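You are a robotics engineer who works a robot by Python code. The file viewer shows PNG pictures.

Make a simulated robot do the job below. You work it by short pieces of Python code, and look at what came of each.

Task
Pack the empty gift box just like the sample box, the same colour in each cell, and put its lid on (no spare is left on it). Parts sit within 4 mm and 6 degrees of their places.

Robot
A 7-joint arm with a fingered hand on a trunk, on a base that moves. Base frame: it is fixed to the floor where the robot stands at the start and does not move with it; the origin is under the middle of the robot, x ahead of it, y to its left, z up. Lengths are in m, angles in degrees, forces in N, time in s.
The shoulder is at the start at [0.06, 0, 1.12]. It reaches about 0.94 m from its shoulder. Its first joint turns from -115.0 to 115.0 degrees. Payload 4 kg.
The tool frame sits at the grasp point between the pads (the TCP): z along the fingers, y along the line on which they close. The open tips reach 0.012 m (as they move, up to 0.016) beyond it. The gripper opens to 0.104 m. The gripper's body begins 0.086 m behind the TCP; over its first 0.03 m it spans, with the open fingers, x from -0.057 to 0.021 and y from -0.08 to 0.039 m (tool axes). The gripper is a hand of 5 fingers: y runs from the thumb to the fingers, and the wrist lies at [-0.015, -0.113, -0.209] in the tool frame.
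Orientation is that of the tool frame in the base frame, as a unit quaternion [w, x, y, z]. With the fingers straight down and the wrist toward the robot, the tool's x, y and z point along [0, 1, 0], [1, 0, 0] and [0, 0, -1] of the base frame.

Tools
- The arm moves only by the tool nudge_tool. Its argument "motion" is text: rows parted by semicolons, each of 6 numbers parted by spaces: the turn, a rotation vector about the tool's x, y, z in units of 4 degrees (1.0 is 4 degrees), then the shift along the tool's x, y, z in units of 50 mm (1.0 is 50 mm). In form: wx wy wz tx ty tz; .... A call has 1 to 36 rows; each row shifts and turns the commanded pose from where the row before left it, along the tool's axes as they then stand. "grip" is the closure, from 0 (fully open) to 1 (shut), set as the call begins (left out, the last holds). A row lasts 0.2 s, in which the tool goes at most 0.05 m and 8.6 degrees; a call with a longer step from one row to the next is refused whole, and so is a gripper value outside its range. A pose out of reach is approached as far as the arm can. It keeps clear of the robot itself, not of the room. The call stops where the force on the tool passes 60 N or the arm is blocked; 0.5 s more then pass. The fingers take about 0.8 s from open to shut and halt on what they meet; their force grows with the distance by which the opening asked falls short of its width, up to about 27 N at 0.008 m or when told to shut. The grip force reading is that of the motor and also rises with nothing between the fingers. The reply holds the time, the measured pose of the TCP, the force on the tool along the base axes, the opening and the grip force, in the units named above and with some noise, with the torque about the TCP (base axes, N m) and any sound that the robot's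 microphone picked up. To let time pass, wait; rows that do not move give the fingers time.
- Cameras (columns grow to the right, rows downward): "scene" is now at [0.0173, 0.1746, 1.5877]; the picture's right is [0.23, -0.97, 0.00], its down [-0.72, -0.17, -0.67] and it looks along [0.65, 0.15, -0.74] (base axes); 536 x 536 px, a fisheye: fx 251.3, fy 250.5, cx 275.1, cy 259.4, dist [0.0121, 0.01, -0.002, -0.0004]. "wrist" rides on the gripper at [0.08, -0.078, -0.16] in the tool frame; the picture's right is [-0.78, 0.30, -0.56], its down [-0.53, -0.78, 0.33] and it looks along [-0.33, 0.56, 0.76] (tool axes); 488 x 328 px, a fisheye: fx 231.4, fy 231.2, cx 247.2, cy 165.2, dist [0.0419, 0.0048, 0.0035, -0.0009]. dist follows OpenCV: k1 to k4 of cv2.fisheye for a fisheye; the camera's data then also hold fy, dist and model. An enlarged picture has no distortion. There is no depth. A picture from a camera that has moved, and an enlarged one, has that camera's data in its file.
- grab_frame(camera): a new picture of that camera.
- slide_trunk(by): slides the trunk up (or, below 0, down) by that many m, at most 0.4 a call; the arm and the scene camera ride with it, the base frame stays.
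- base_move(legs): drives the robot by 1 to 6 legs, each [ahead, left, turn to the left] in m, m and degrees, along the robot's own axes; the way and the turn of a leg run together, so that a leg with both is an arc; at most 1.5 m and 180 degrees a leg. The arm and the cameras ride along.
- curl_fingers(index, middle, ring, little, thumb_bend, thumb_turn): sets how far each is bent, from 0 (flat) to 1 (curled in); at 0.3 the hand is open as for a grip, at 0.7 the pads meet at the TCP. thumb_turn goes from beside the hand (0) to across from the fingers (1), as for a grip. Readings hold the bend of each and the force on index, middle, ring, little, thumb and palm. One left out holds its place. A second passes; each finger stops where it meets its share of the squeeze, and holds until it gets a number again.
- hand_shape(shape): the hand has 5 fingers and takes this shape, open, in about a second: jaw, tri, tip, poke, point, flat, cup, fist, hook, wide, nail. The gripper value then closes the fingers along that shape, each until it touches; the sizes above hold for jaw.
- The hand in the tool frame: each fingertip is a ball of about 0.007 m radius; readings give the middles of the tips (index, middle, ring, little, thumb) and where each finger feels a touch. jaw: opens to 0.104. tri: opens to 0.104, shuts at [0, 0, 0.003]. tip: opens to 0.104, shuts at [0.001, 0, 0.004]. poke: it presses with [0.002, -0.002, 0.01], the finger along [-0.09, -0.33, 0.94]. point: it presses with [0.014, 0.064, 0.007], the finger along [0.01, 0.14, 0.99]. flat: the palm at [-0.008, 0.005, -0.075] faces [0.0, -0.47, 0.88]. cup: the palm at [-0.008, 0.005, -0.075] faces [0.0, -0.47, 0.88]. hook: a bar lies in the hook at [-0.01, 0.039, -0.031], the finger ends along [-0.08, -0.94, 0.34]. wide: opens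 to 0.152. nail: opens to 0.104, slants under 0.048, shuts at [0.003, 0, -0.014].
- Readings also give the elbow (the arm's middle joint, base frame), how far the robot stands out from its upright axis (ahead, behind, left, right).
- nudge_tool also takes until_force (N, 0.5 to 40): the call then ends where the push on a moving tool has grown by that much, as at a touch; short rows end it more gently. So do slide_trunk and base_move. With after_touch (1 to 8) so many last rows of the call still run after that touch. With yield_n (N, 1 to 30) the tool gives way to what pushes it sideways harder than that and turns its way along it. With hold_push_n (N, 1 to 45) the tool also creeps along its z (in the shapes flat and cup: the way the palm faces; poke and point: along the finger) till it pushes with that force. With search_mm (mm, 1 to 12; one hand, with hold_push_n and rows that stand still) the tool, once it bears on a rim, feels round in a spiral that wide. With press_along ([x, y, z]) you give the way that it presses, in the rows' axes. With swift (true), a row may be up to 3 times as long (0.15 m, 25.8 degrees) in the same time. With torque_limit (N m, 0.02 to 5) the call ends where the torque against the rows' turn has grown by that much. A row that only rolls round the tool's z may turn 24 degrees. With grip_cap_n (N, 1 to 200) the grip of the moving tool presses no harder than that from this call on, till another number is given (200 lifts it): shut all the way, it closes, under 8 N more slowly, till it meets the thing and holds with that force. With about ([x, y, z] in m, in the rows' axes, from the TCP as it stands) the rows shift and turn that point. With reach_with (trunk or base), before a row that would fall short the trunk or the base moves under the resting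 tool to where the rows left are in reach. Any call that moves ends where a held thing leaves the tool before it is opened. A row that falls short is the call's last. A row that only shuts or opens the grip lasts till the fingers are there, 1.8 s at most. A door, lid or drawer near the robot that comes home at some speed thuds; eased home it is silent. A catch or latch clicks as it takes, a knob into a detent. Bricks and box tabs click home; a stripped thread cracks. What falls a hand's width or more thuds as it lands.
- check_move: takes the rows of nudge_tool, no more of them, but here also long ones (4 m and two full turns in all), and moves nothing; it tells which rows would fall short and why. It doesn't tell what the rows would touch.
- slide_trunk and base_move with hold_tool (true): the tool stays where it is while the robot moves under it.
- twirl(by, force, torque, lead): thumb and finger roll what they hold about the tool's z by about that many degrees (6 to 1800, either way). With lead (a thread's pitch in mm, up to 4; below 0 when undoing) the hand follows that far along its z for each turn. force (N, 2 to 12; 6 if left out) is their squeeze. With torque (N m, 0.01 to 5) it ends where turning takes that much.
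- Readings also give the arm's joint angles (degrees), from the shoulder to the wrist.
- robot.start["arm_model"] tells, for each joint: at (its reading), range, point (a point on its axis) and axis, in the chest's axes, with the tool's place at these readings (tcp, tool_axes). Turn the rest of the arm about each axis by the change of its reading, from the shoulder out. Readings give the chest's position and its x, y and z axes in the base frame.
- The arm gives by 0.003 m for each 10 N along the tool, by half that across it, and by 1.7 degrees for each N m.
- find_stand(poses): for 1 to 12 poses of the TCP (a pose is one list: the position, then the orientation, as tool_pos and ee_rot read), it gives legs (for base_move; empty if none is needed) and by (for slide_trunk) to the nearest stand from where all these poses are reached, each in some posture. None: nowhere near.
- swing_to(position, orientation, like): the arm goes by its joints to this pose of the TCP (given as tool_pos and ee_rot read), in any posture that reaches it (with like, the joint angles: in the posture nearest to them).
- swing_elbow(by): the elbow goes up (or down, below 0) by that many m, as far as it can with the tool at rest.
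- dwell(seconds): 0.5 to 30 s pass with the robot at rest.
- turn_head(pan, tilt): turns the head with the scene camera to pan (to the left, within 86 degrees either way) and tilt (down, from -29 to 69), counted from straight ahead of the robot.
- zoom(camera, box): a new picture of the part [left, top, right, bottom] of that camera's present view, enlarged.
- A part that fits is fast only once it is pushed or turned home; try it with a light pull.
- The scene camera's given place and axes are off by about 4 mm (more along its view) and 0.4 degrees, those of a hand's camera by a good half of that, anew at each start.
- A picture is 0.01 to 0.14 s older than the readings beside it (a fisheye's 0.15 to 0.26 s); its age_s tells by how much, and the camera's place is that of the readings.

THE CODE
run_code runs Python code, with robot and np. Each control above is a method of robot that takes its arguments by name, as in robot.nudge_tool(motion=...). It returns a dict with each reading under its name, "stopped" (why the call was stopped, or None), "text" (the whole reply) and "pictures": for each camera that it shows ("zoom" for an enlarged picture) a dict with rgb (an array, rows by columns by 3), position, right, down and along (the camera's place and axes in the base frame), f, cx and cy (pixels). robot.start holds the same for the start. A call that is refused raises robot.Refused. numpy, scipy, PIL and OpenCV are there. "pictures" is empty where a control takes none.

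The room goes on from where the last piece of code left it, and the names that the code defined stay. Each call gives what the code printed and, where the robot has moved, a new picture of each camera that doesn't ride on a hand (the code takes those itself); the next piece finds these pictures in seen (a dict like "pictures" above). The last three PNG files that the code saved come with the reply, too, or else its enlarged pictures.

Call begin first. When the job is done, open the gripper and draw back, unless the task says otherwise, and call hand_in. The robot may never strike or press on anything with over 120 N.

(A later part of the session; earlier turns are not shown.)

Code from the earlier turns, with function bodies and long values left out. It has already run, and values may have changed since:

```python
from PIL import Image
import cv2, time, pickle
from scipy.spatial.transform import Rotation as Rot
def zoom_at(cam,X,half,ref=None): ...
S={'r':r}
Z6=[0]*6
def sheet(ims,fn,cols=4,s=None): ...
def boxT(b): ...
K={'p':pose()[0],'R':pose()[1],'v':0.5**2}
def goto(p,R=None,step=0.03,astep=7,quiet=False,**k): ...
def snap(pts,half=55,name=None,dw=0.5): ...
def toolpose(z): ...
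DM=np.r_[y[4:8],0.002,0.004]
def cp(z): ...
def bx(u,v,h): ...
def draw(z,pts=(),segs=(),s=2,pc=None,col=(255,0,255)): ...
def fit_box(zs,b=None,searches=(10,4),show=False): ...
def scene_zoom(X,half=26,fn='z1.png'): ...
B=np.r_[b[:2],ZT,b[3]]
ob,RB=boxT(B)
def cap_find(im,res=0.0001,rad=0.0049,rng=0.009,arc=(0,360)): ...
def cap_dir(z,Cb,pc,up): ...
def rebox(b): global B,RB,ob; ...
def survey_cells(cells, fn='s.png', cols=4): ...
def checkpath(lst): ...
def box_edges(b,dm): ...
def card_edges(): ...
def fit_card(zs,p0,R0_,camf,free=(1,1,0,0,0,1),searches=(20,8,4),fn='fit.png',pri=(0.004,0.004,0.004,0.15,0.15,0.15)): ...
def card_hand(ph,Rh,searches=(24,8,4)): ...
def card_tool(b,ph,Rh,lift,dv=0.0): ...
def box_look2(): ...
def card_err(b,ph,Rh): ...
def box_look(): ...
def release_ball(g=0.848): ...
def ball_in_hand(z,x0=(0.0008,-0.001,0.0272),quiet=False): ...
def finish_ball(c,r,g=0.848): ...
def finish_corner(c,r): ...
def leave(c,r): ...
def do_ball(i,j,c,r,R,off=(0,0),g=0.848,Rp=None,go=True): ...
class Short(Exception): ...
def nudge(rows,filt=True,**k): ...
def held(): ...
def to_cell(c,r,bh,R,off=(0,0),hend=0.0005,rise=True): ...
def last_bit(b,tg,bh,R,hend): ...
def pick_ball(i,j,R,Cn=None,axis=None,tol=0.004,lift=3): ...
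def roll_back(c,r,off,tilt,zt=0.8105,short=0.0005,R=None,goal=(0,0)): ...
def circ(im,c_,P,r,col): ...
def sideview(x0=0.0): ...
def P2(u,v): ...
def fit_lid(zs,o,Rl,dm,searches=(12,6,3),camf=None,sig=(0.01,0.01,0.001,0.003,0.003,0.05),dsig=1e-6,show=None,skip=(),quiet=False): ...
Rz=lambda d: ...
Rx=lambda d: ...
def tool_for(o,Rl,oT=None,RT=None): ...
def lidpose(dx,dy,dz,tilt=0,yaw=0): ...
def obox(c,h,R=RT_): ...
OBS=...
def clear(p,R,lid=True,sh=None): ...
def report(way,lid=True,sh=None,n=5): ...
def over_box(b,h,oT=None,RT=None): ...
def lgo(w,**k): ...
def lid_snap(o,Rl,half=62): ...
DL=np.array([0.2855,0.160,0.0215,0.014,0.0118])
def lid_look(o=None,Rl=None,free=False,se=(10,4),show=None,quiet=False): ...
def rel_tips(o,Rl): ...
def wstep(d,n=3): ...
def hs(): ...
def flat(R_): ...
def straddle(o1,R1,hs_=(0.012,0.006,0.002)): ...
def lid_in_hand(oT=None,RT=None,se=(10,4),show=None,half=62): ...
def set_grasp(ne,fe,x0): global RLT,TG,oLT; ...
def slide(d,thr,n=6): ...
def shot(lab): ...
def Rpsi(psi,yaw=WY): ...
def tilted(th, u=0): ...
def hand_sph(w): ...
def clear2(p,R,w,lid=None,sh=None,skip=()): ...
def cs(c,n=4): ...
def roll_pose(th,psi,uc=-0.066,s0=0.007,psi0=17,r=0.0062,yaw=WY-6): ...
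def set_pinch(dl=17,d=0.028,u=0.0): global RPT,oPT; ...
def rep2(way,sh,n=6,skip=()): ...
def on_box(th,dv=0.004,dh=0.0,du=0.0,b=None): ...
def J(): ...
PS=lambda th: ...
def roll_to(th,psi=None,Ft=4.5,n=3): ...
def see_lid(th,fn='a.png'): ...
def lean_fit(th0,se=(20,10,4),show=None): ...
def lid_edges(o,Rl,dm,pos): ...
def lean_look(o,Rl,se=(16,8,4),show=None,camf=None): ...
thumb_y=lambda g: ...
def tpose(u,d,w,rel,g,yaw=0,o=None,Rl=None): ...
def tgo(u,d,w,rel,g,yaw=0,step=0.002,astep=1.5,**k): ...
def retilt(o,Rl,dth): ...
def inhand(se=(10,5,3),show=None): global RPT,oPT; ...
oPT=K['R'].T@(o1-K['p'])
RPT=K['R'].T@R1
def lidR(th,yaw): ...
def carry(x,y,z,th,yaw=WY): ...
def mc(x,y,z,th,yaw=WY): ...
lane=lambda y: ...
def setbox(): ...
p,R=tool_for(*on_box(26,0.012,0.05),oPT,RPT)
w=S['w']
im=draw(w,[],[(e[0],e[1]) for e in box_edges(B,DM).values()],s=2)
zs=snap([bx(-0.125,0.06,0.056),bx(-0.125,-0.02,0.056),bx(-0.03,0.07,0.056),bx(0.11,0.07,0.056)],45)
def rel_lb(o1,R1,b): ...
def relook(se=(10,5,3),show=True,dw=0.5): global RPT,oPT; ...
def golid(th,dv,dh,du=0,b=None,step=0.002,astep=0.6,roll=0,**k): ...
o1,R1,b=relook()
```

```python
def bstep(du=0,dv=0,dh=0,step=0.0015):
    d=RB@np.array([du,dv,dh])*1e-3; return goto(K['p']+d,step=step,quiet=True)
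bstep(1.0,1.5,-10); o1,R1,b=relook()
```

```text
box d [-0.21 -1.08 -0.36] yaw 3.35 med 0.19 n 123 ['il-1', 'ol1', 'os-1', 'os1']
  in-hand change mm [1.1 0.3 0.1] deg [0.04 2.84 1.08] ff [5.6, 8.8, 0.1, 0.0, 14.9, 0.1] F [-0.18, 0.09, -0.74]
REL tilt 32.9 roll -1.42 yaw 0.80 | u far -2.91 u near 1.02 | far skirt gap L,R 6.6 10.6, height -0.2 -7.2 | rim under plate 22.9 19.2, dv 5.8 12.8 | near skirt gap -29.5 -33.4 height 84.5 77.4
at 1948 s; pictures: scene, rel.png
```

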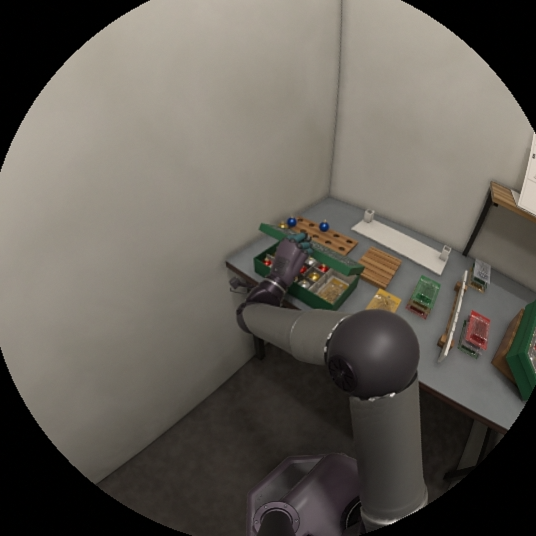

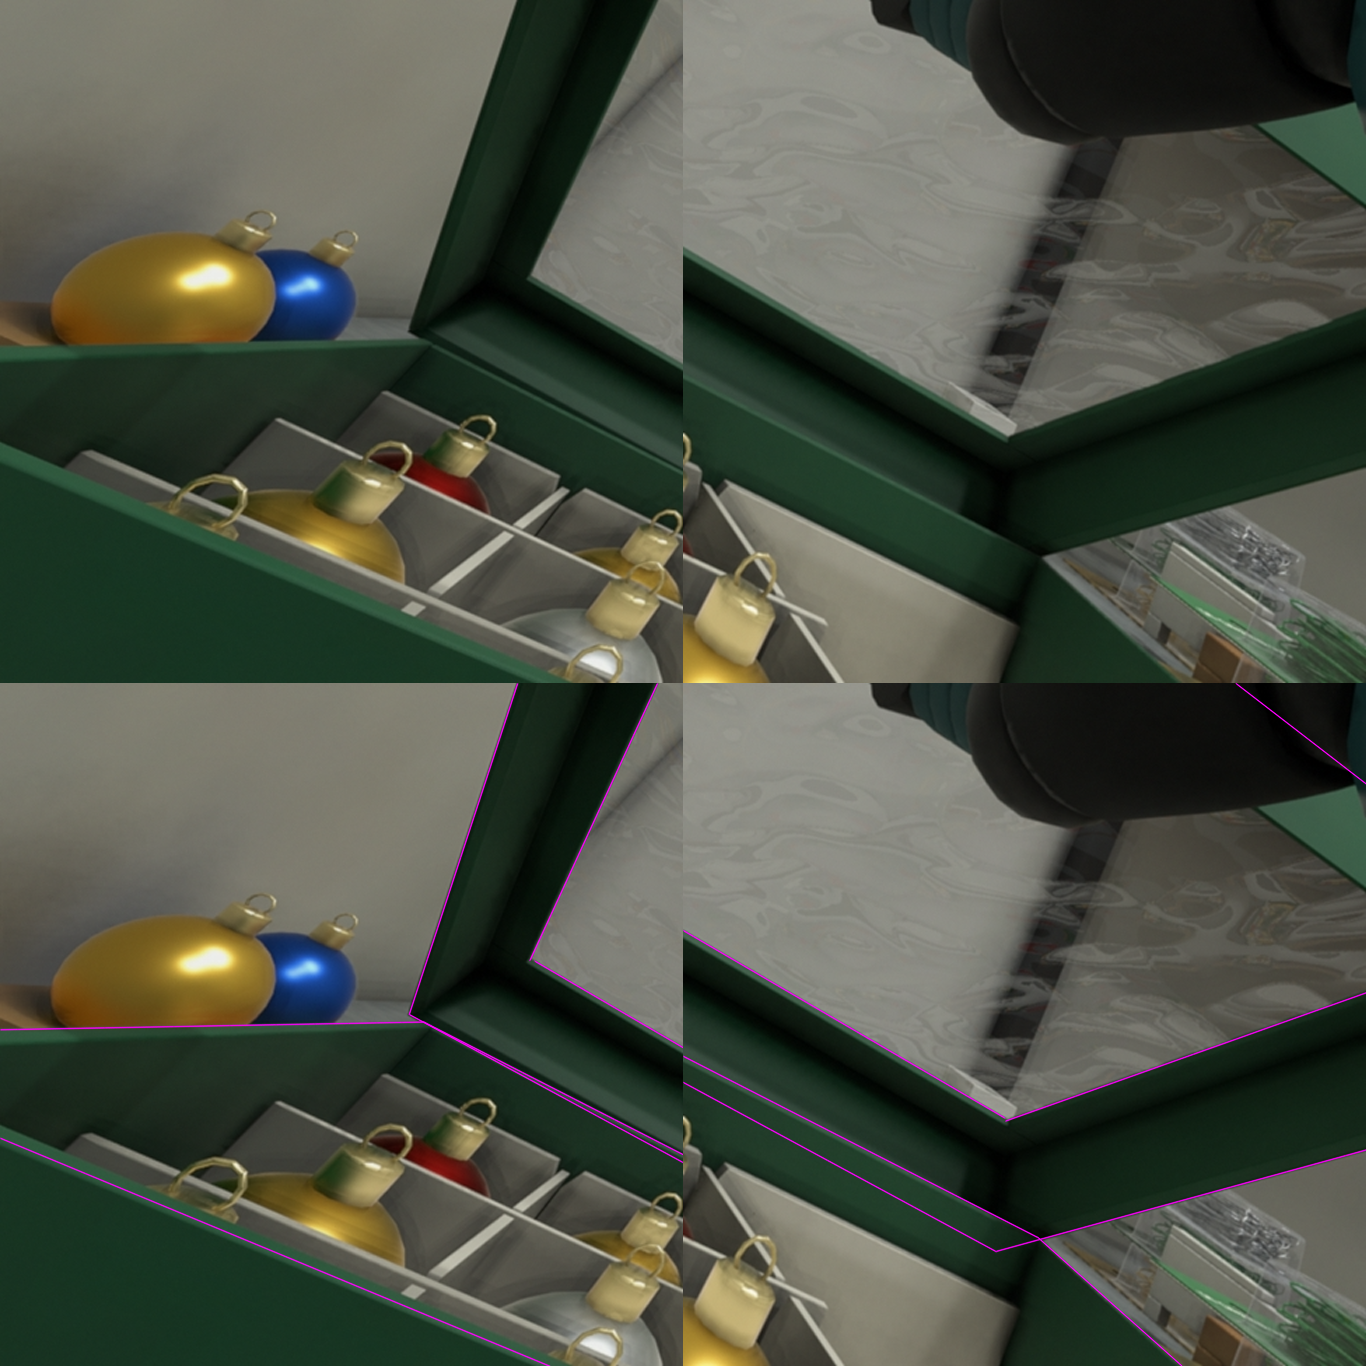

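```python
def align(o1,R1,b,gu=0.8,gy=0.8,dv=0,dh=0,du=0,dth=0,droll=0):
    # square the lid in its own plane and centre the point that meets the far rim
    o_,Rb=boxT(b); Rr=Rb.T@R1; a=np.arcsin(Rr[0,1])        # u-slope of the lid's v axis
    X=o1+R1@np.array([0,DL[1]/2-0.012,0.005]); u=(X-o_)@Rb[:,0]
    dR=Rot.from_rotvec(Rb[:,0]*-np.radians(dth)).as_matrix()@Rot.from_rotvec(R1[:,1]*np.radians(droll)).as_matrix()@Rot.from_rotvec(R1[:,2]*a*gy).as_matrix()
    if dth: X=o_+Rb@np.array([u,DM[1]/2,DM[2]])
    p=X+dR@(K['p']-X)+Rb@np.array([-gu*u+du*1e-3,dv*1e-3,dh*1e-3]); R=dR@K['R']
    c=clear2(p,R,0.005)[0]; print('u %.2f slope %.2f'%(u*1e3,np.degrees(a)),'move',((p-K['p'])@Rb*1e3).round(1),cs(c,2)); assert min(c.values())>0.003
    return goto(p,R,step=0.0012,astep=0.5,quiet=True)
align(o1,R1,b); o1,R1,b=relook()
```

```text
u -2.59 slope -1.44 move [-0.4  0.   0. ] [('box', 49), ('table', 89)]
box d [ 0.56 -0.63 -0.59] yaw 3.41 med 0.27 n 125 ['il-1', 'ol1', 'os-1', 'os1']
  in-hand change mm [-0.1 -0.1 -0.1] deg [-0.1   0.33 -0.13] ff [5.8, 8.6, 0.1, 0.0, 15.1, 0.1] F [-0.12, 0.34, -0.48]
REL tilt 33.0 roll -0.92 yaw -0.44 | u far 0.58 u near 0.93 | far skirt gap L,R 9.2 7.0, height -1.6 -6.1 | rim under plate 23.1 18.2, dv 8.5 9.2 | near skirt gap -32.2 -30.0 height 83.4 78.9
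at 1950 s; pictures: scene, rel.png
```

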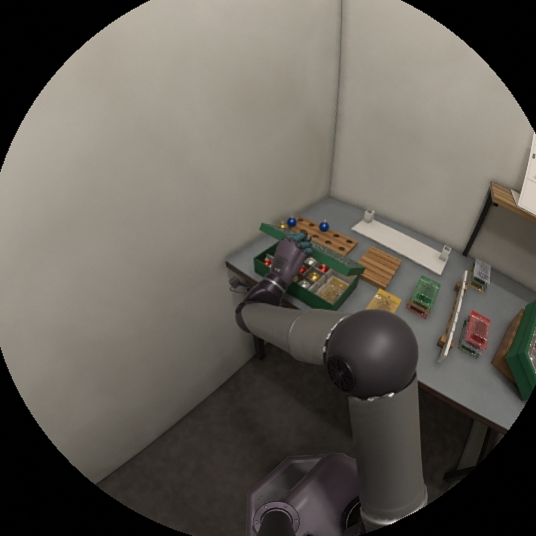

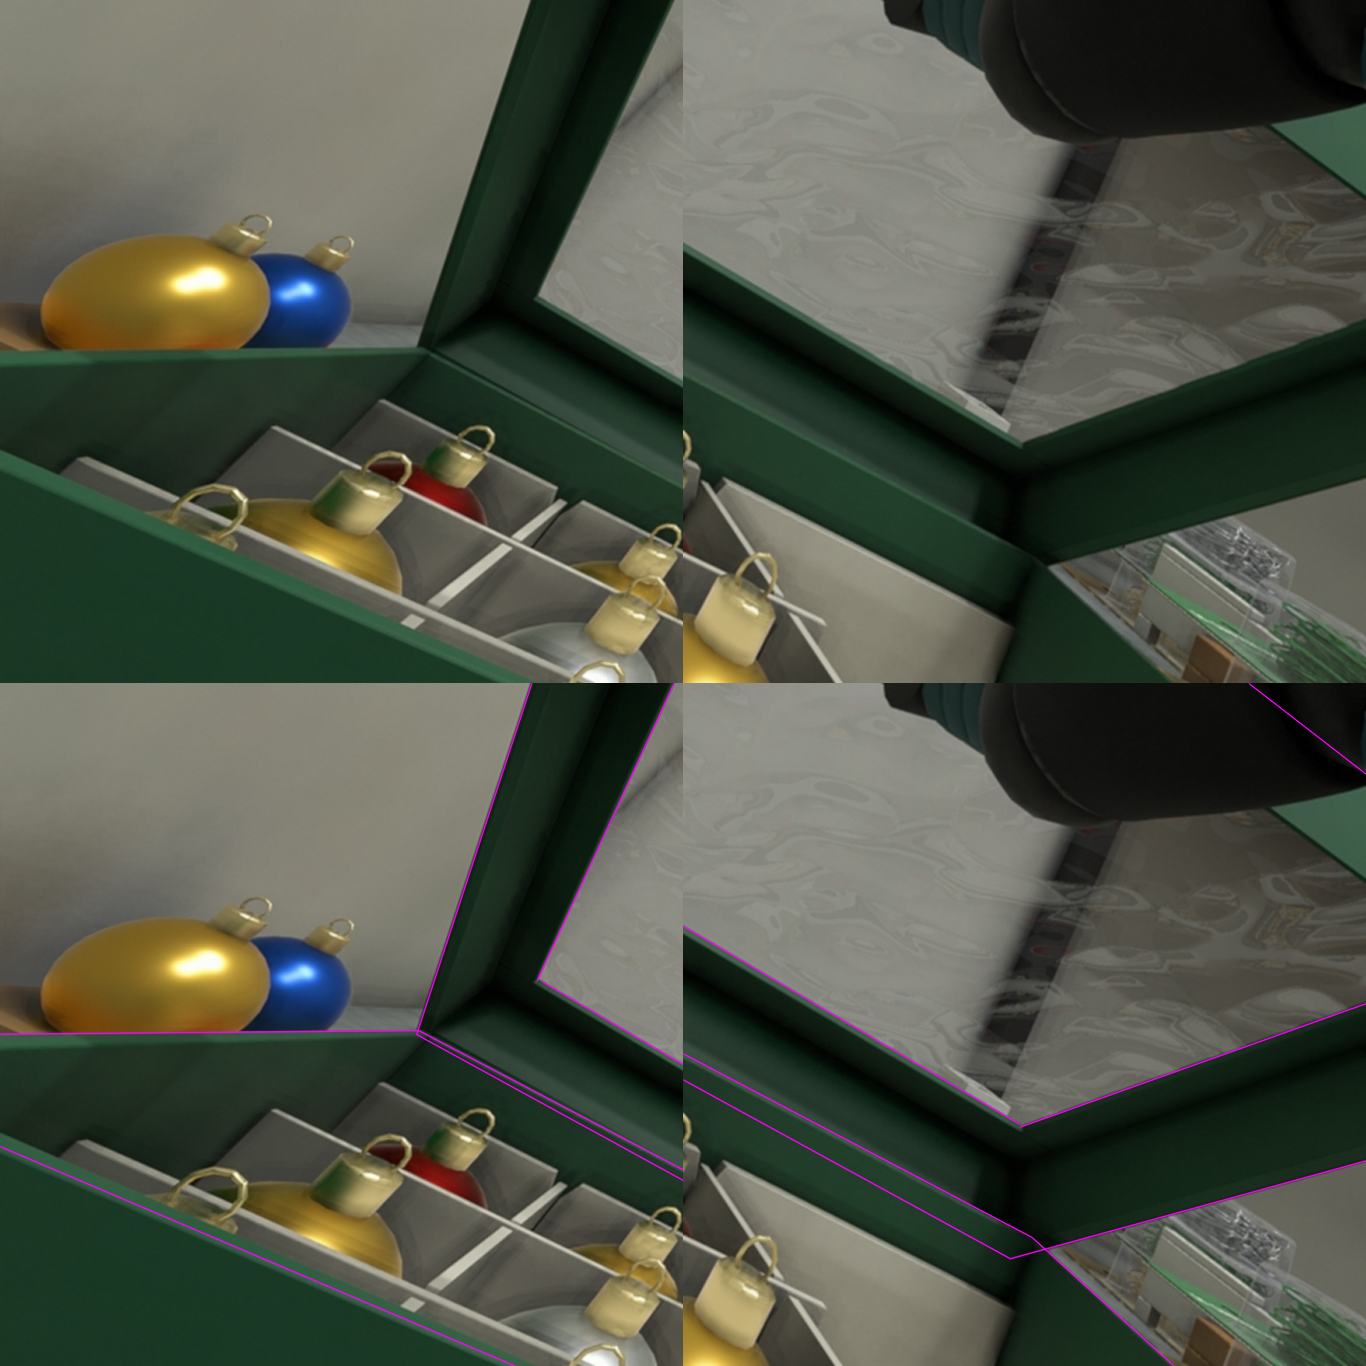

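```python
bstep(-0.4,-1,-7); o1,R1,b=relook()
```

```text
box d [-0.59 -0.06  1.33] yaw 3.76 med 0.39 n 164 ['il-1', 'ol1', 'os-1', 'os1']
  in-hand change mm [ -4.3 -11.5 -23.1] deg [ 5.62 -0.58 -0.98] ff [5.7, 8.6, 0.0, 0.0, 15.0, 0.0] F [0.01, -0.13, -0.43]
REL tilt 27.4 roll 0.14 yaw -1.25 | u far 6.24 u near 3.04 | far skirt gap L,R -10.7 -17.0, height -10.4 -9.8 | rim under plate 5.3 3.1, dv -4.7 -10.4 | near skirt gap -4.6 1.7 height 61.3 61.9
at 1952 s; pictures: scene, rel.png
```

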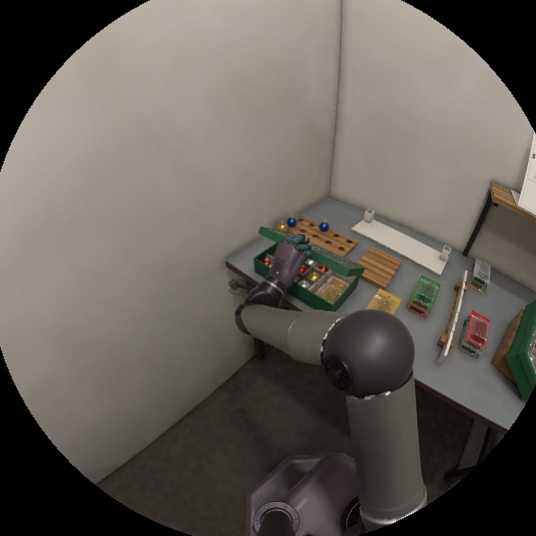

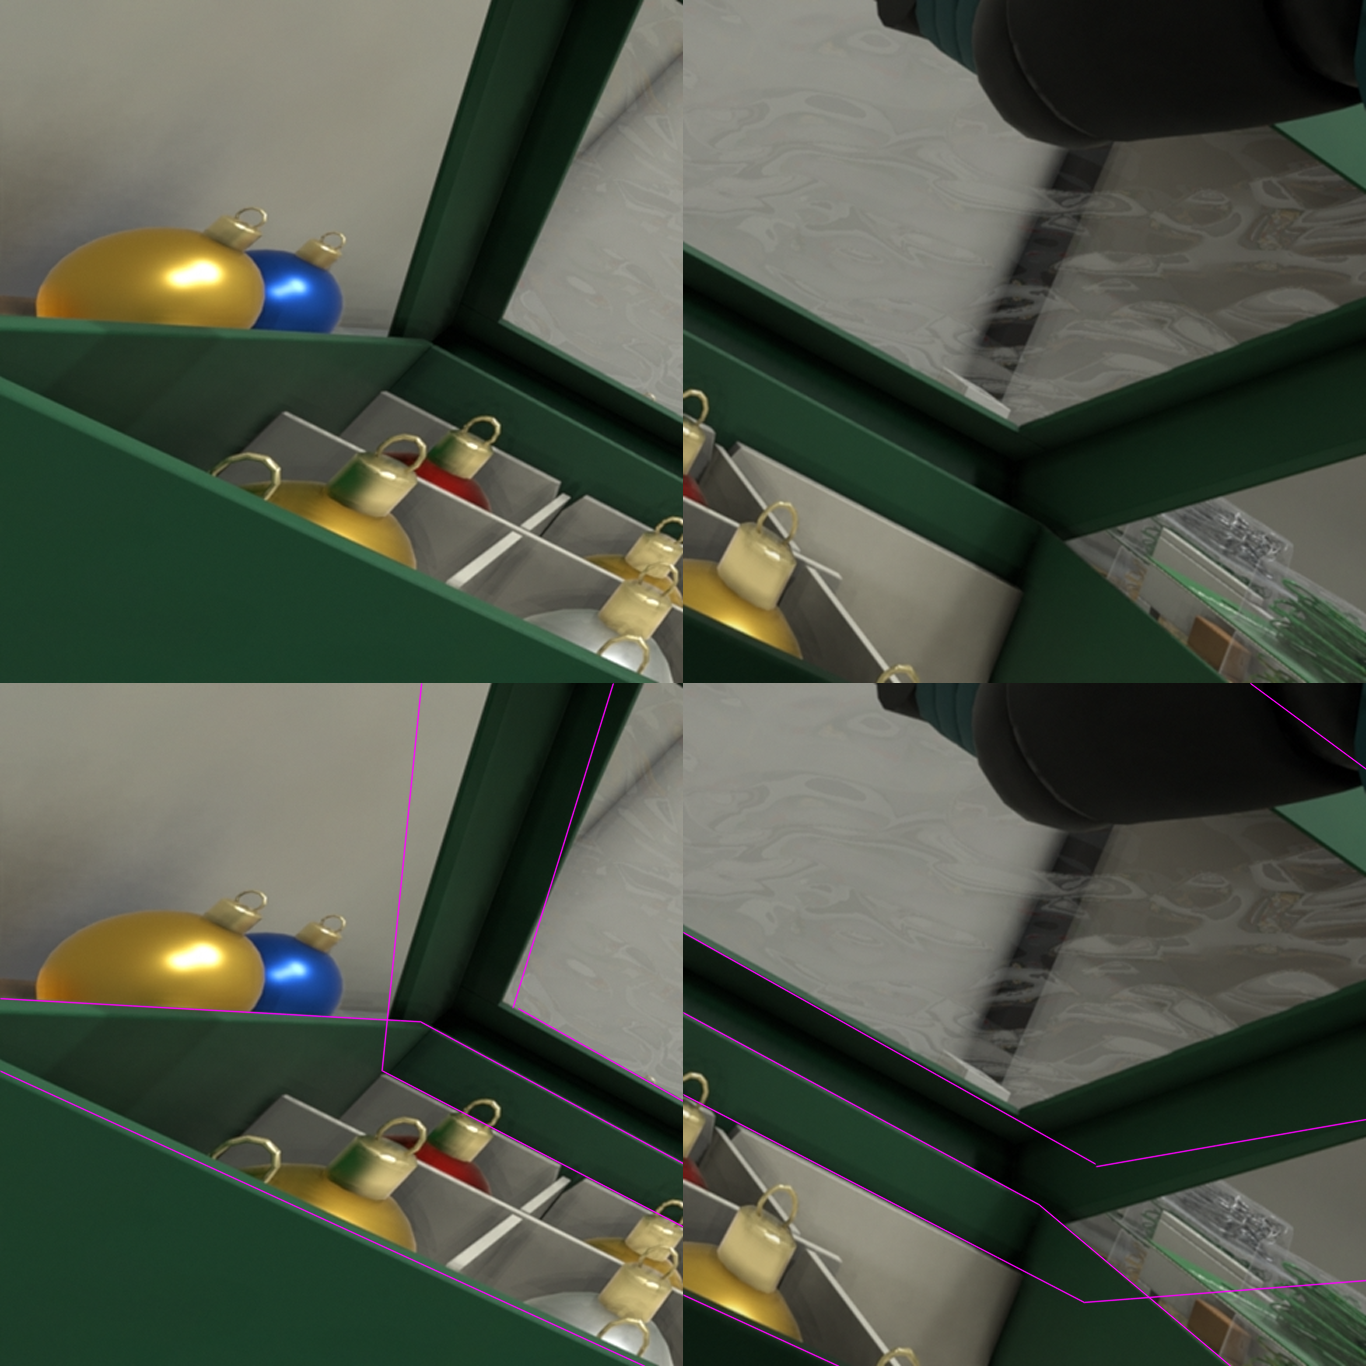

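```python
oPT=oPT-np.array([-4.3,-11.5,-23.1])*1e-3; RPT=RPT@Rot.from_rotvec(-np.radians([5.62,-0.58,-0.98])).as_matrix()
_box_edges0=box_edges
def box_edges(b,dm):
    E=_box_edges0(b,dm); o,Rb=boxT(b); L,Wd,H,t,fl,li=dm; f=lambda *x:o+Rb@np.array(x)
    for k in S.get('bskip',()): E.pop(k,None)
    if S.get('front'):
        E['vl']=(f(-L/2,-Wd/2,0.002),f(-L/2,-Wd/2,H-0.002),Rb[:,0],'green',1,('out',-Rb[:,1]))
        E['vr']=(f(L/2,-Wd/2,0.002),f(L/2,-Wd/2,H-0.002),-Rb[:,0],'green',1,('out',-Rb[:,1]))
        E['bn']=(f(-L/2,-Wd/2,0),f(L/2,-Wd/2,0),np.array([0,0,1.]),'green',1,('out',-Rb[:,1]))
    return E
S['bskip']=('ol1',); S['lskip']=('bl1',)
def refit(zs,se=(10,5,3),show=True,upd_=True,idx=(2,4),sig=(0.002,0.002,0.002,0.02,0.04,0.02)):
    global oPT,RPT
    pp,RR=toolpose(zs[0]); o,Rl=pp+RR@oPT,RR@RPT
    o1,R1,_=fit_lid(zs,o,Rl,DL,sig=sig,searches=se,skip=S['lskip'])
    b=fit_box(zs,searches=se[1:])
    K['p'],K['R']=pp.copy(),RR.copy(); K['v']=0.1
    a,c=K['R'].T@(o1-K['p']),K['R'].T@R1
    print('  in-hand change mm',((a-oPT)*1000).round(1),'deg',np.degrees(Rot.from_matrix(RPT.T@c).as_rotvec()).round(2),'ff',S['r']['finger forces'],'F',S['r'].get('mean force'))
    S['prevPT']=(oPT,RPT)
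    if upd_: oPT,RPT=a,c
    rel_lb(o1,R1,b); S['rel']=(o1,R1,b)
    if show:
        ims=[cv2.resize(zs[i]['rgb'],None,fx=1.4,fy=1.4,interpolation=cv2.INTER_CUBIC) for i in idx]
        for i in idx:
            z=zs[i]; ims.append(draw(z,[],[(e[0],e[1]) for e in lid_edges(o1,R1,DL,cp(z)['position']).values()]+[(e[0],e[1]) for k,e in _box_edges0(b,DM).items() if k[0]=='o'],s=1.4))
        sheet(ims,'rel.png',cols=len(idx))
    return o1,R1,b
def relook(dw=0.5,**k):
    o,Rl=K['p']+K['R']@oPT,K['R']@RPT; f=lambda *x:o+Rl@np.array(x)
    zs=snap([f(-0.125,-0.06,0.01),f(-0.05,-0.07,0.01),bx(-0.135,0.02,0.066),bx(-0.03,0.03,0.066),bx(0.125,0.05,0.066),f(0.13,0.0,0.01)],50,dw=dw); S['lz']=zs
    return refit(zs,**k)
o1,R1,b=refit(S['lz'],se=(20,10,5,3))
```

```text
lid d [-0.02 -0.35 -0.19] rot [-1.45 -0.13  0.7 ] dm [285.5 160.   21.5  14.   11.8] med 0.18 n 475 ['bs-1', 'bs1', 'tl-1', 'wl1', 'ws-1', 'ws1']
box d [-0.59  0.12  1.22] yaw 3.6 med 0.26 n 96 ['il-1', 'os-1', 'os1']
  in-hand change mm [-0.3 -0.2 -0. ] deg [ 0.04 -1.6  -0.2 ] ff [5.7, 8.6, 0.0, 0.0, 15.0, 0.0] F [0.01, -0.13, -0.43]
REL tilt 32.9 roll 0.60 yaw 0.16 | u far 0.01 u near -0.51 | far skirt gap L,R 6.8 7.6, height -12.3 -9.3 | rim under plate 12.9 15.8, dv 12.4 11.5 | near skirt gap -29.7 -30.5 height 72.5 75.5
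at 1952 s; pictures: rel.png
```

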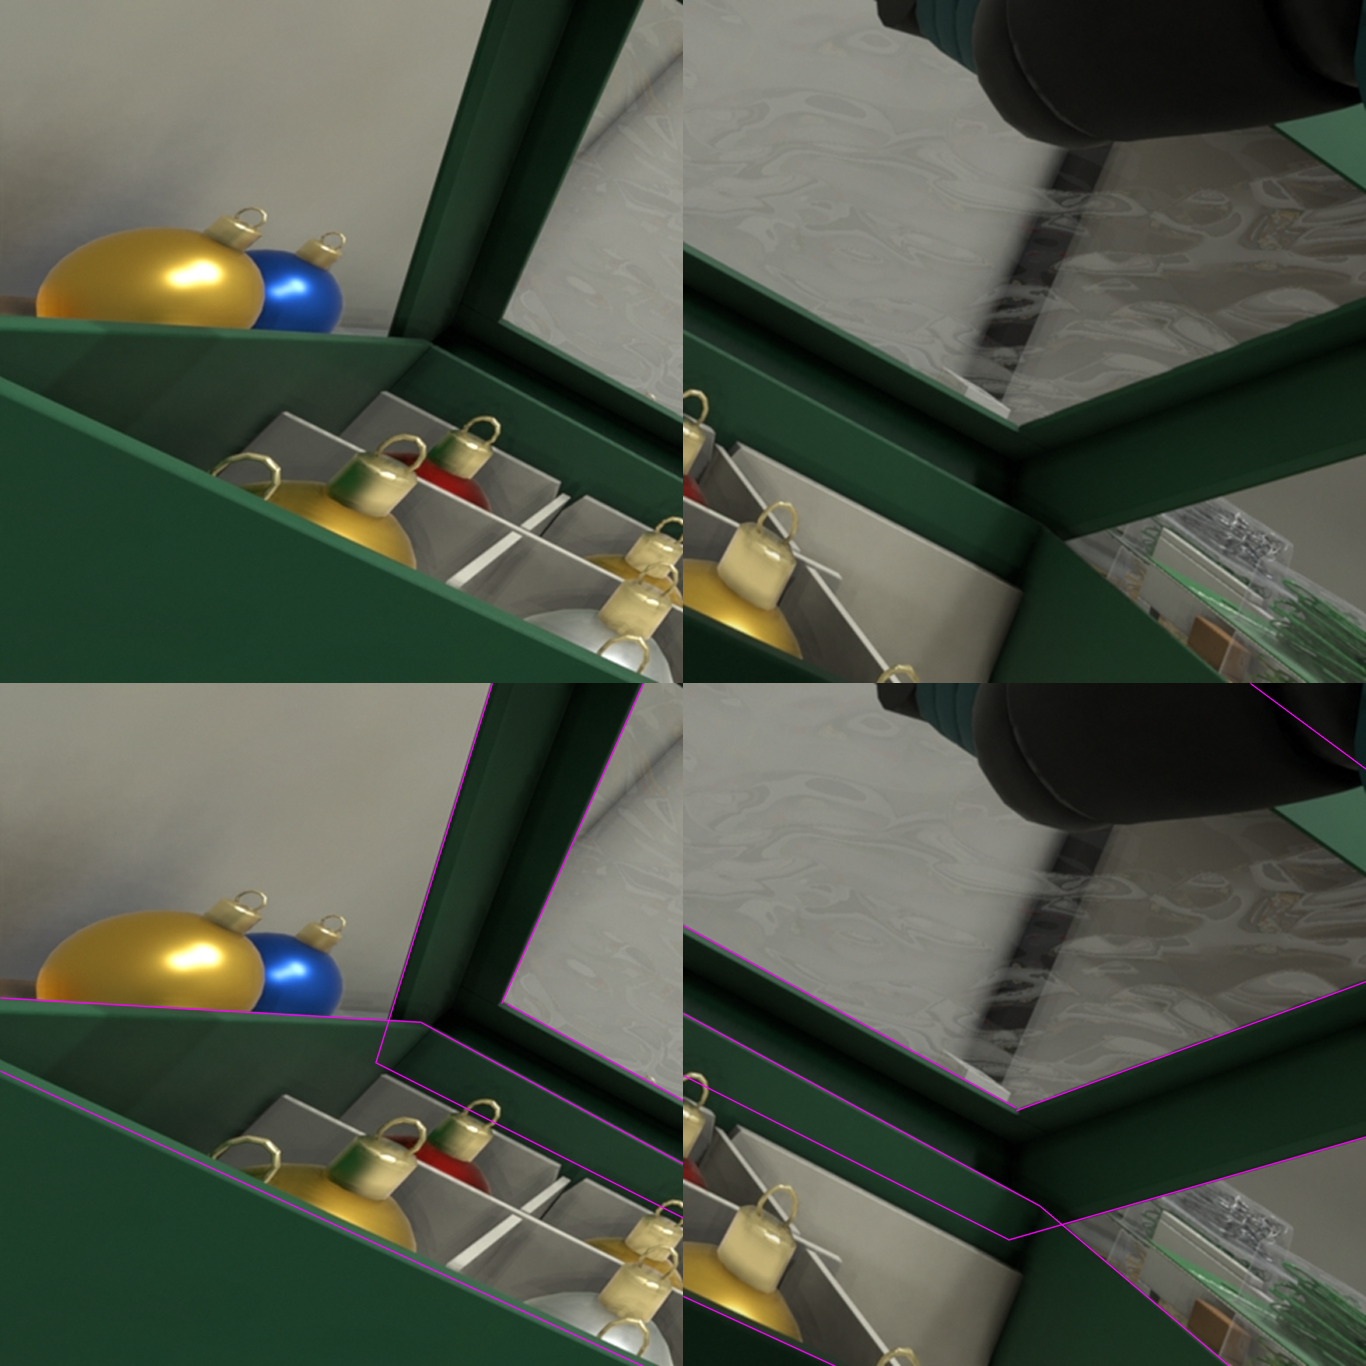

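```python
bstep(0,-1.5,-9); o1,R1,b=relook(); J()
for th in(30,27,25,23,21,19,17):
    dv=0.0195*np.tan(np.radians(th))+0.004
    p,R=tool_for(*on_box(th,dv,0.002),oPT,RPT); C,r_=hand_sph(0.002); C=p+C@R.T; c,h,Rb=OBS['box']; q=np.abs((C-c)@Rb)-h; d=np.linalg.norm(np.maximum(q,0),axis=1)+np.minimum(q.max(1),0)-r_
    print(th,((p-bx(0,-DM[1]/2,DM[2]))@RB*1e3).round(1),'thumb spheres',(d[-4:]*1e3).round(1),'rest',(d[:-4].min()*1e3).round(1),cs(clear2(p,R,0.002,skip=('box',))[0],1))
```

```text
lid d [ 0.19 -1.31  0.2 ] rot [-0.47 -0.07 -0.25] dm [285.5 160.   21.5  14.   11.8] med 0.17 n 464 ['bs-1', 'bs1', 'tl-1', 'wl1', 'ws-1', 'ws1']
box d [ 1.08 -0.26  0.03] yaw 3.56 med 0.18 n 96 ['il-1', 'os-1', 'os1']
  in-hand change mm [-1.3  0.1  0.1] deg [ 0.03 -0.26 -0.47] ff [6.4, 7.9, 0.0, 0.0, 14.8, 0.0] F [0.39, 0.35, -0.33]
REL tilt 32.9 roll 1.07 yaw -0.09 | u far 1.75 u near -0.04 | far skirt gap L,R 6.0 5.6, height -23.0 -17.7 | rim under plate 3.5 7.6, dv 17.5 14.3 | near skirt gap -28.9 -28.4 height 61.8 67.1
   j [-66.5, 47.0, 10.9, 84.8, 50.8, -94.6, -51.3] el [0.1608, 0.3655, 1.0544] chest [-0.0003, 0.1316, 0.8159]
30 [-1.6 50.8 61. ] thumb spheres [45.6 33.1 22.8 29.3] rest 57.6 [('table', 68)]
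27 [-1.6 46.7 56.1] thumb spheres [40.8 27.3 15.4 23.7] rest 50.9 [('table', 61)]
25 [-1.6 44.1 52.7] thumb spheres [37.5 23.3 10.6 20.6] rest 46.2 [('table', 56)]
23 [-1.6 41.6 49.2] thumb spheres [34.  19.2  5.9 17.9] rest 41.4 [('table', 52)]
21 [-1.6 39.3 45.5] thumb spheres [30.5 15.   1.5 16. ] rest 36.5 [('table', 48)]
19 [-1.6 37.1 41.7] thumb spheres [26.8 10.7 -1.9 14.9] rest 31.5 [('table', 45)]
17 [-1.6 35.1 37.8] thumb spheres [23.1  6.3 -3.3 14.8] rest 26.4 [('table', 40)]
at 1954 s; pictures: scene, rel.png
```

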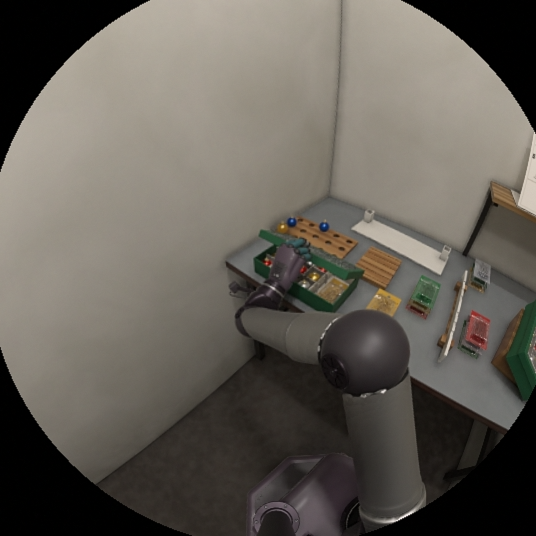

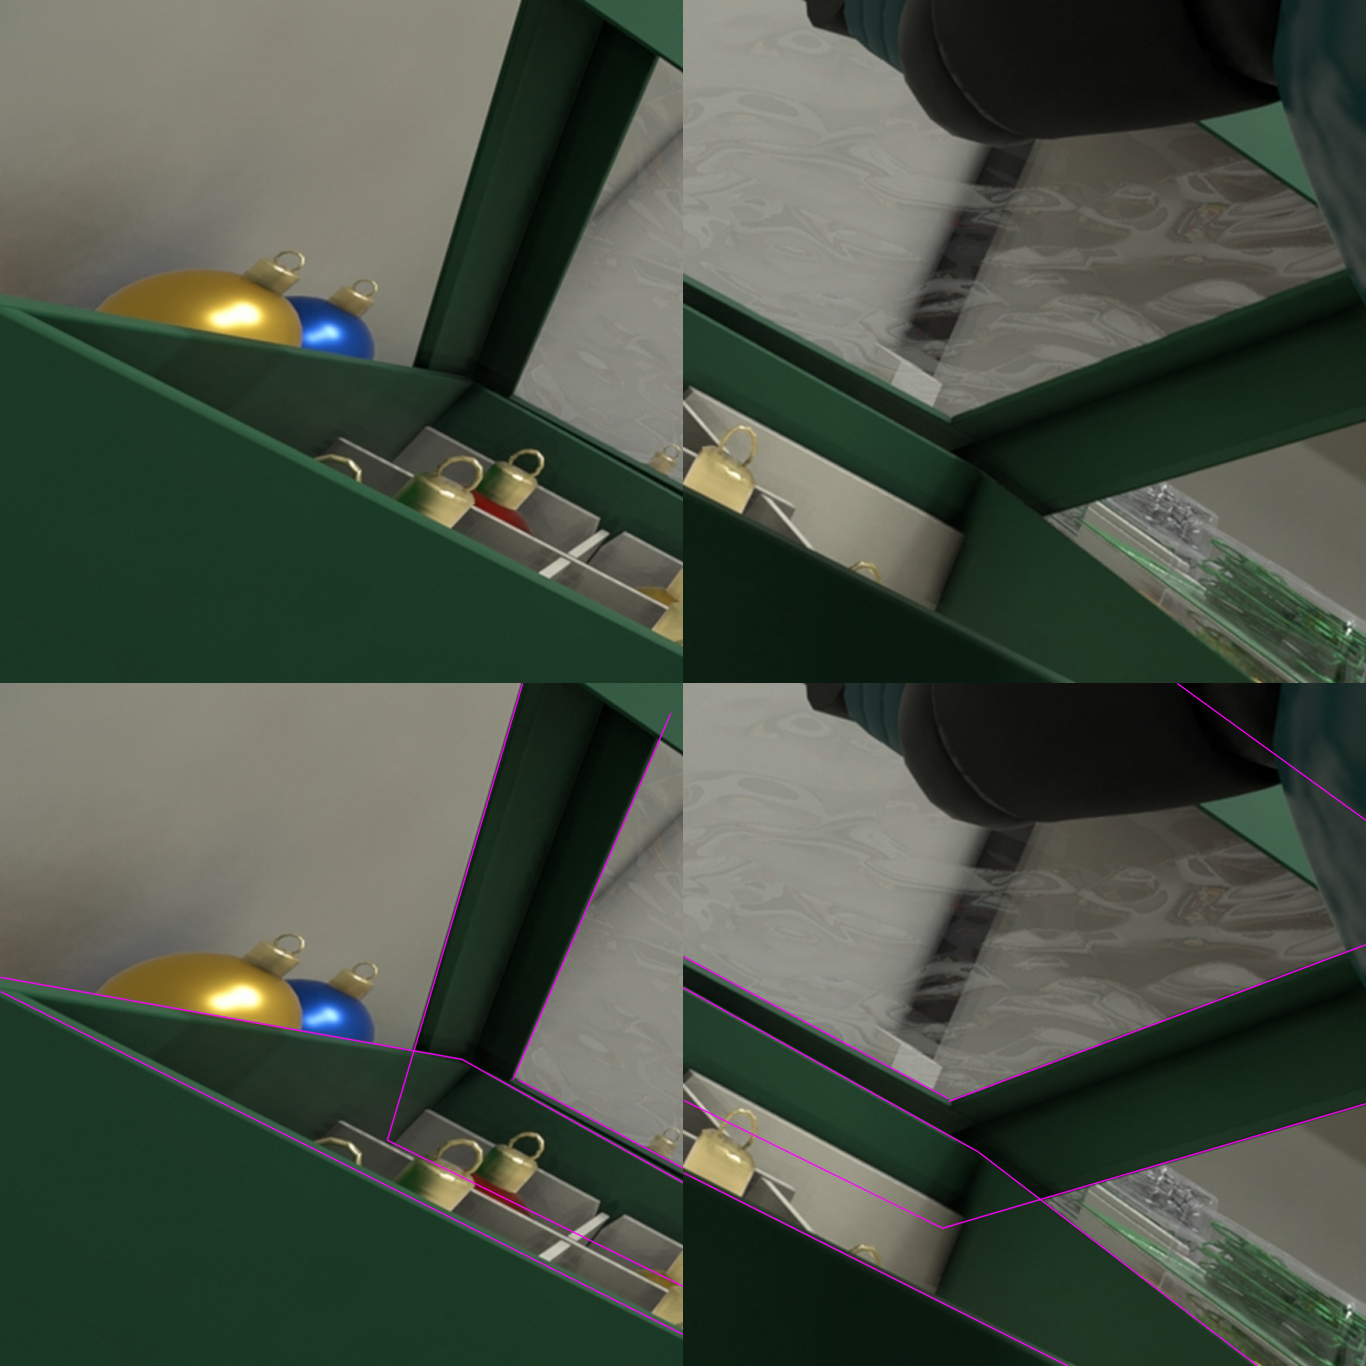

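```python
align(o1,R1,b,gu=0.7,gy=0.6,dv=-2.5,dh=-1.0,dth=-4); o1,R1,b=relook(); J()
z=scene_zoom(bx(0.02,0,0.06),64,'z1.png')
```

```text
u 1.56 slope 0.66 move [-0.3 -7.1 -7.8] [('box', 22), ('table', 65)]
lid d [-0.11  0.14 -0.04] rot [0.51 0.08 0.03] dm [285.5 160.   21.5  14.   11.8] med 0.16 n 457 ['bs-1', 'bs1', 'tl-1', 'wl1', 'ws-1', 'ws1']
box d [5.35 3.24 0.5 ] yaw 3.21 med 0.19 n 120 ['il-1', 'os-1', 'os1']
  in-hand change mm [ 0.2 -0.  -0.1] deg [-0.05  0.43  0.28] ff [6.7, 7.8, 0.0, 0.1, 15.2, 0.0] F [0.14, -0.17, -0.22]
REL tilt 29.1 roll 0.34 yaw 0.33 | u far 3.42 u near 3.75 | far skirt gap L,R -1.0 0.7, height -21.6 -19.9 | rim under plate 0.1 2.4, dv 9.7 10.2 | near skirt gap -16.6 -18.2 height 54.3 56.0
   j [-67.7, 49.4, 9.4, 84.9, 48.7, -98.5, -49.3] el [0.1643, 0.3776, 1.0436] chest [-0.0003, 0.1316, 0.8159]
at 1957 s; pictures: scene, rel.png, z1.png
```

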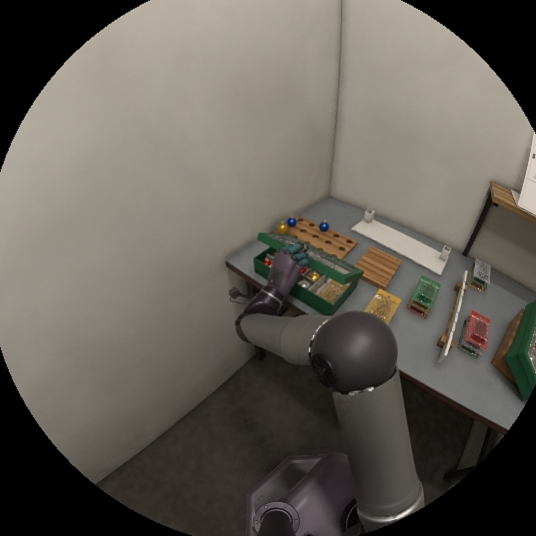

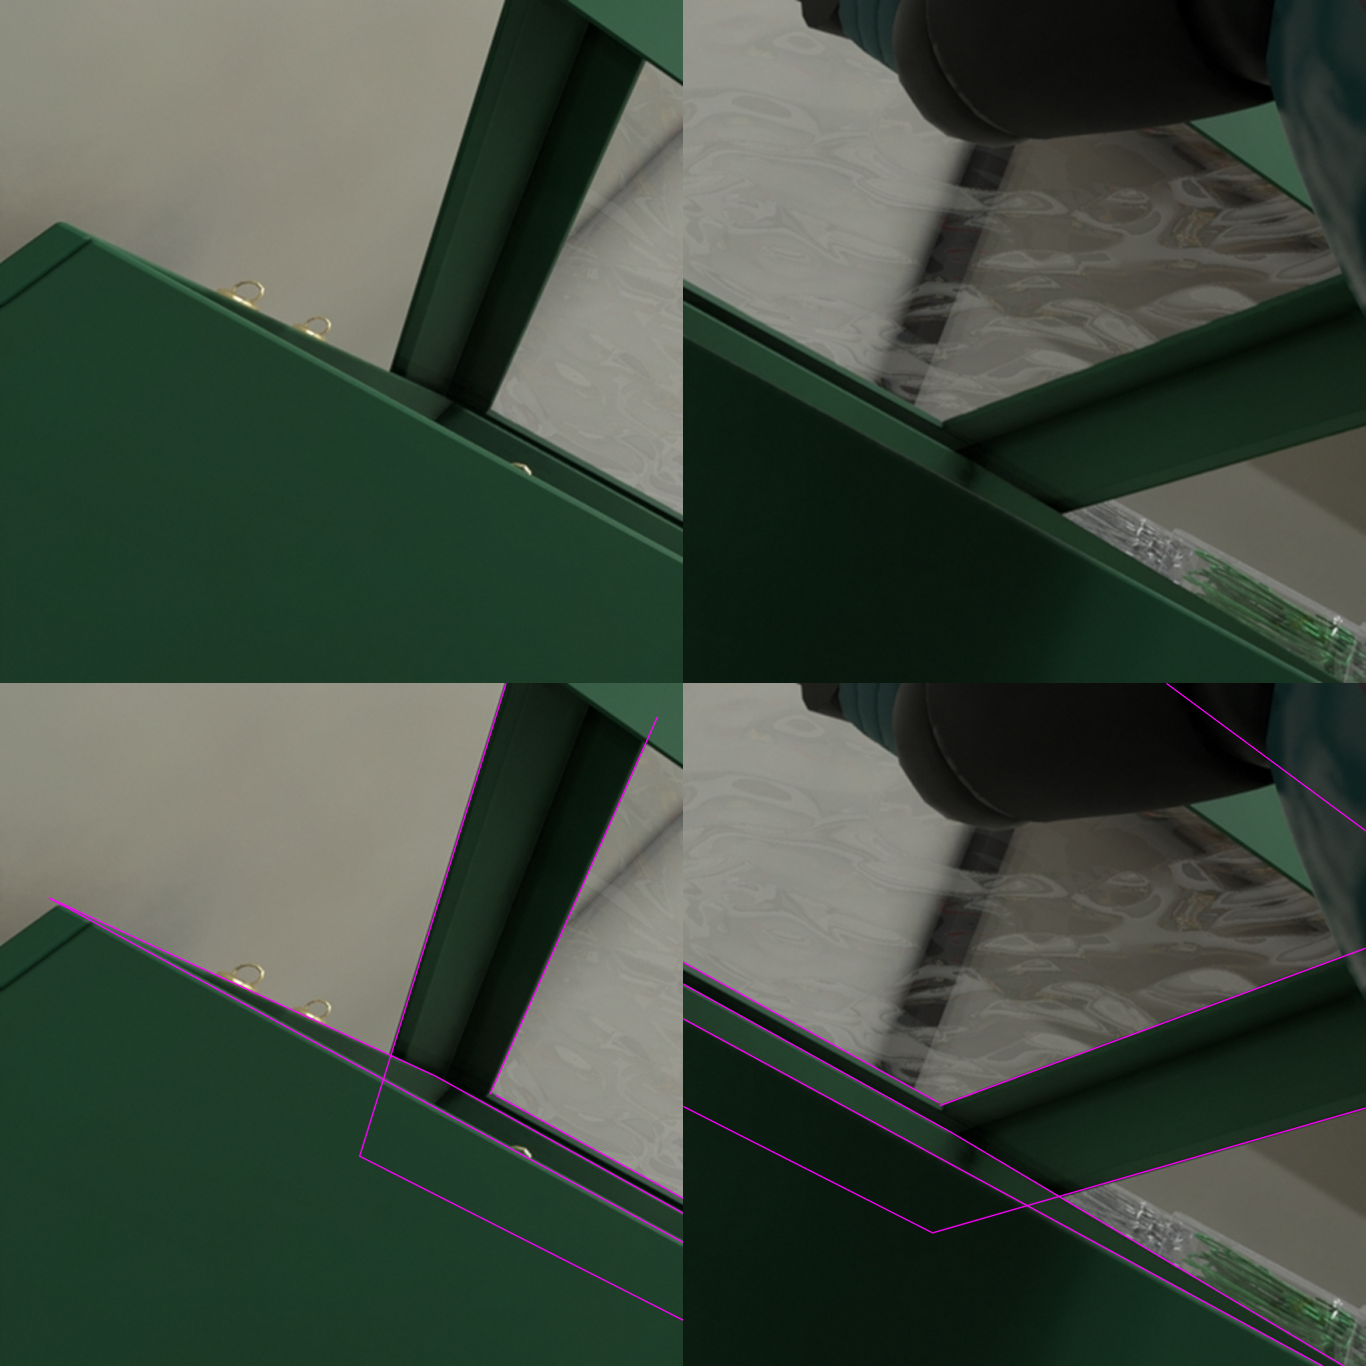

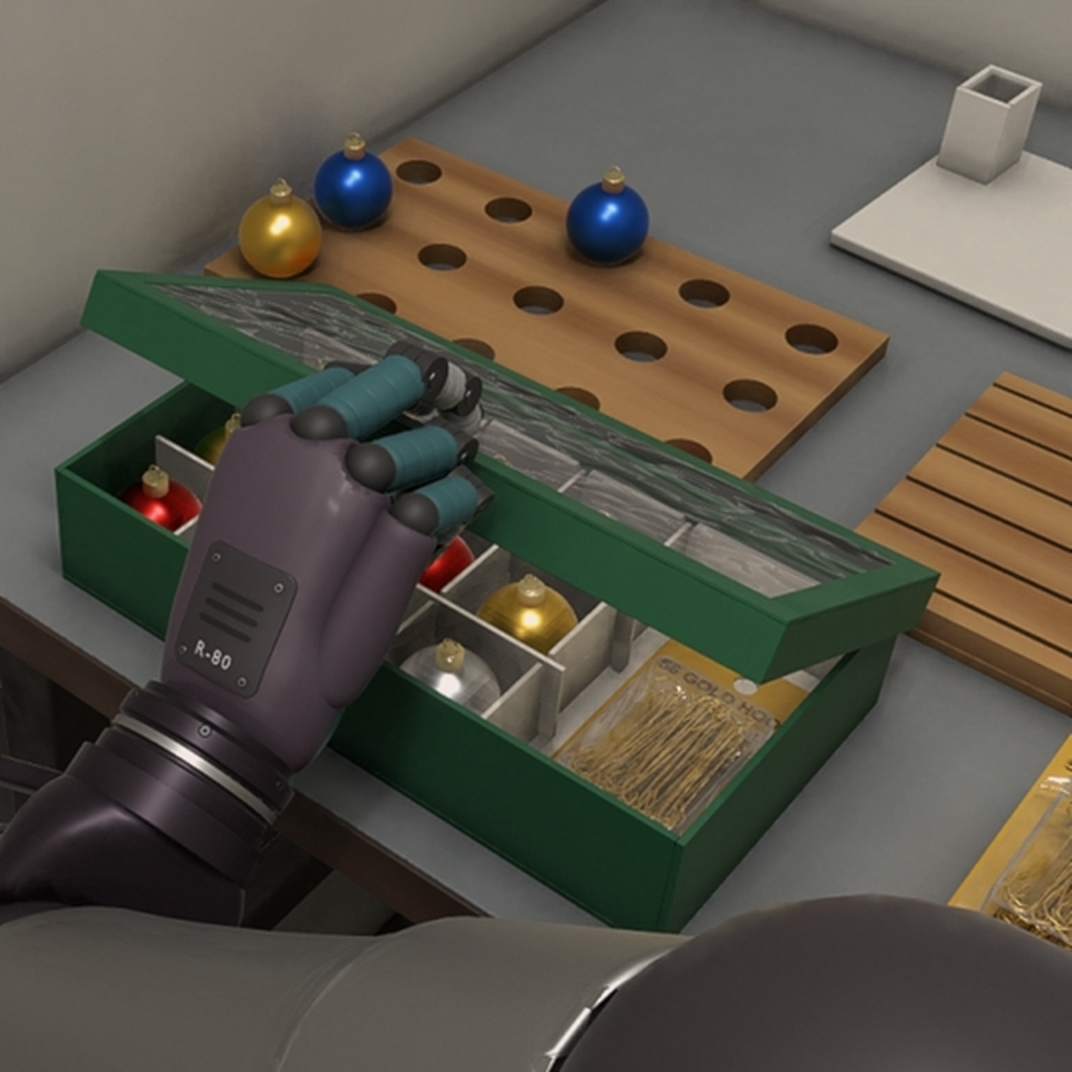

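```python
rebox(B+[0.0003,0,0,np.radians(0.05)]); setbox()
rel_lb(o1,R1,B)
def refit2(zs,se=(8,4,3),show=True,idx=(2,4),sig=(0.002,0.002,0.002,0.03,0.04,0.02),pred=None):
    global oPT,RPT
    pp,RR=toolpose(zs[0]); o,Rl=(pp+RR@oPT,RR@RPT) if pred is None else pred
    o1,R1,_=fit_lid(zs,o,Rl,DL,sig=sig,searches=se,skip=S['lskip'])
    K['p'],K['R']=pp.copy(),RR.copy(); K['v']=0.1
    a,c=K['R'].T@(o1-K['p']),K['R'].T@R1
    print('  in-hand change mm',((a-oPT)*1000).round(1),'deg',np.degrees(Rot.from_matrix(RPT.T@c).as_rotvec()).round(2),'ff',S['r']['finger forces'],'F',S['r'].get('mean force'),'T',S['r']['torque'],'thumb touch',S['r']['touch'][4])
    S['prevPT']=(oPT,RPT); oPT,RPT=a,c
    rel_lb(o1,R1,B); S['rel']=(o1,R1,B)
    zl=R1.T@RR[:,2]; t=pp+RR@np.array(S['r']['fingertips'][4]); print('  rel pitch %.1f'%(90+np.degrees(np.arctan2(zl[2],zl[1]))),'thumb u,d,w',(((t-o1)@R1+[0,DL[1]/2,0])*1e3).round(1),'thumb from near rim',((t-bx(0,-DM[1]/2,DM[2]))@RB*1e3).round(1))
    if show:
        w=zs[0]['full']
        im=draw(w,[],[(e[0],e[1]) for e in lid_edges(o1,R1,DL,cp(w)['position']).values()]+[(e[0],e[1]) for k,e in _box_edges0(B,DM).items() if k[0]=='o'],s=2)
        zt=zoom_at('wrist',bx(0,-DM[1]/2+0.01,DM[2]+0.02),62,w)
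        sheet([im,cv2.resize(zt['rgb'],(656,656),interpolation=cv2.INTER_CUBIC)],'rel.png',cols=2)
    return o1,R1
def relook2(dw=0.5,pred=None,**k):
    o,Rl=(K['p']+K['R']@oPT,K['R']@RPT) if pred is None else pred; f=lambda *x:o+Rl@np.array(x)
    zs=snap([f(-0.125,-0.06,0.01),f(-0.05,-0.07,0.01),f(-0.135,0.0,0.01),f(-0.03,0.03,0.02),f(0.13,0.0,0.01)],50,dw=dw); S['lz']=zs
    return refit2(zs,pred=pred,**k)
align(o1,R1,B,gu=0.5,gy=0.5,dv=-3.5,dh=-1.0,dth=-4); o1,R1=relook2(); J()
```

```text
REL tilt 29.1 roll 0.34 yaw 0.08 | u far 0.83 u near 0.57 | far skirt gap L,R 4.9 5.2, height -21.1 -19.4 | rim under plate 3.4 5.1, dv 14.5 14.0 | near skirt gap -22.4 -22.8 height 54.8 56.5
u 0.79 slope 0.10 move [-0.3 -7.6 -8.3] [('box', 11), ('table', 57)]
lid d [ 0.01  0.31 -0.19] rot [-0.75 -0.31  0.08] dm [285.5 160.   21.5  14.   11.8] med 0.12 n 237 ['bs-1', 'bs1', 'tl-1', 'ws-1', 'ws1']
  in-hand change mm [ 0.3 -0.2  0.1] deg [ 0.27 -0.73 -0.26] ff [6.2, 9.8, 0.0, 0.0, 16.7, 0.0] F [-0.16, -0.07, -0.43] T [-0.01, -0.02, -0.03] thumb touch [-0.001, -0.0032, 0.0039]
REL tilt 24.9 roll 1.00 yaw -0.04 | u far 1.17 u near -0.08 | far skirt gap L,R 3.4 3.2, height -23.7 -18.7 | rim under plate -0.5 3.8, dv 13.0 10.8 | near skirt gap -15.7 -15.5 height 41.9 46.9
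  rel pitch 110.3 thumb u,d,w [-0.8 30.1 14.3] thumb from near rim [-0.8 47.  45.6]
   j [-68.8, 52.0, 7.9, 84.7, 46.9, -102.5, -47.5] el [0.1592, 0.387, 1.0305] chest [-0.0003, 0.1316, 0.8159]
at 1959 s; pictures: scene, rel.png
```

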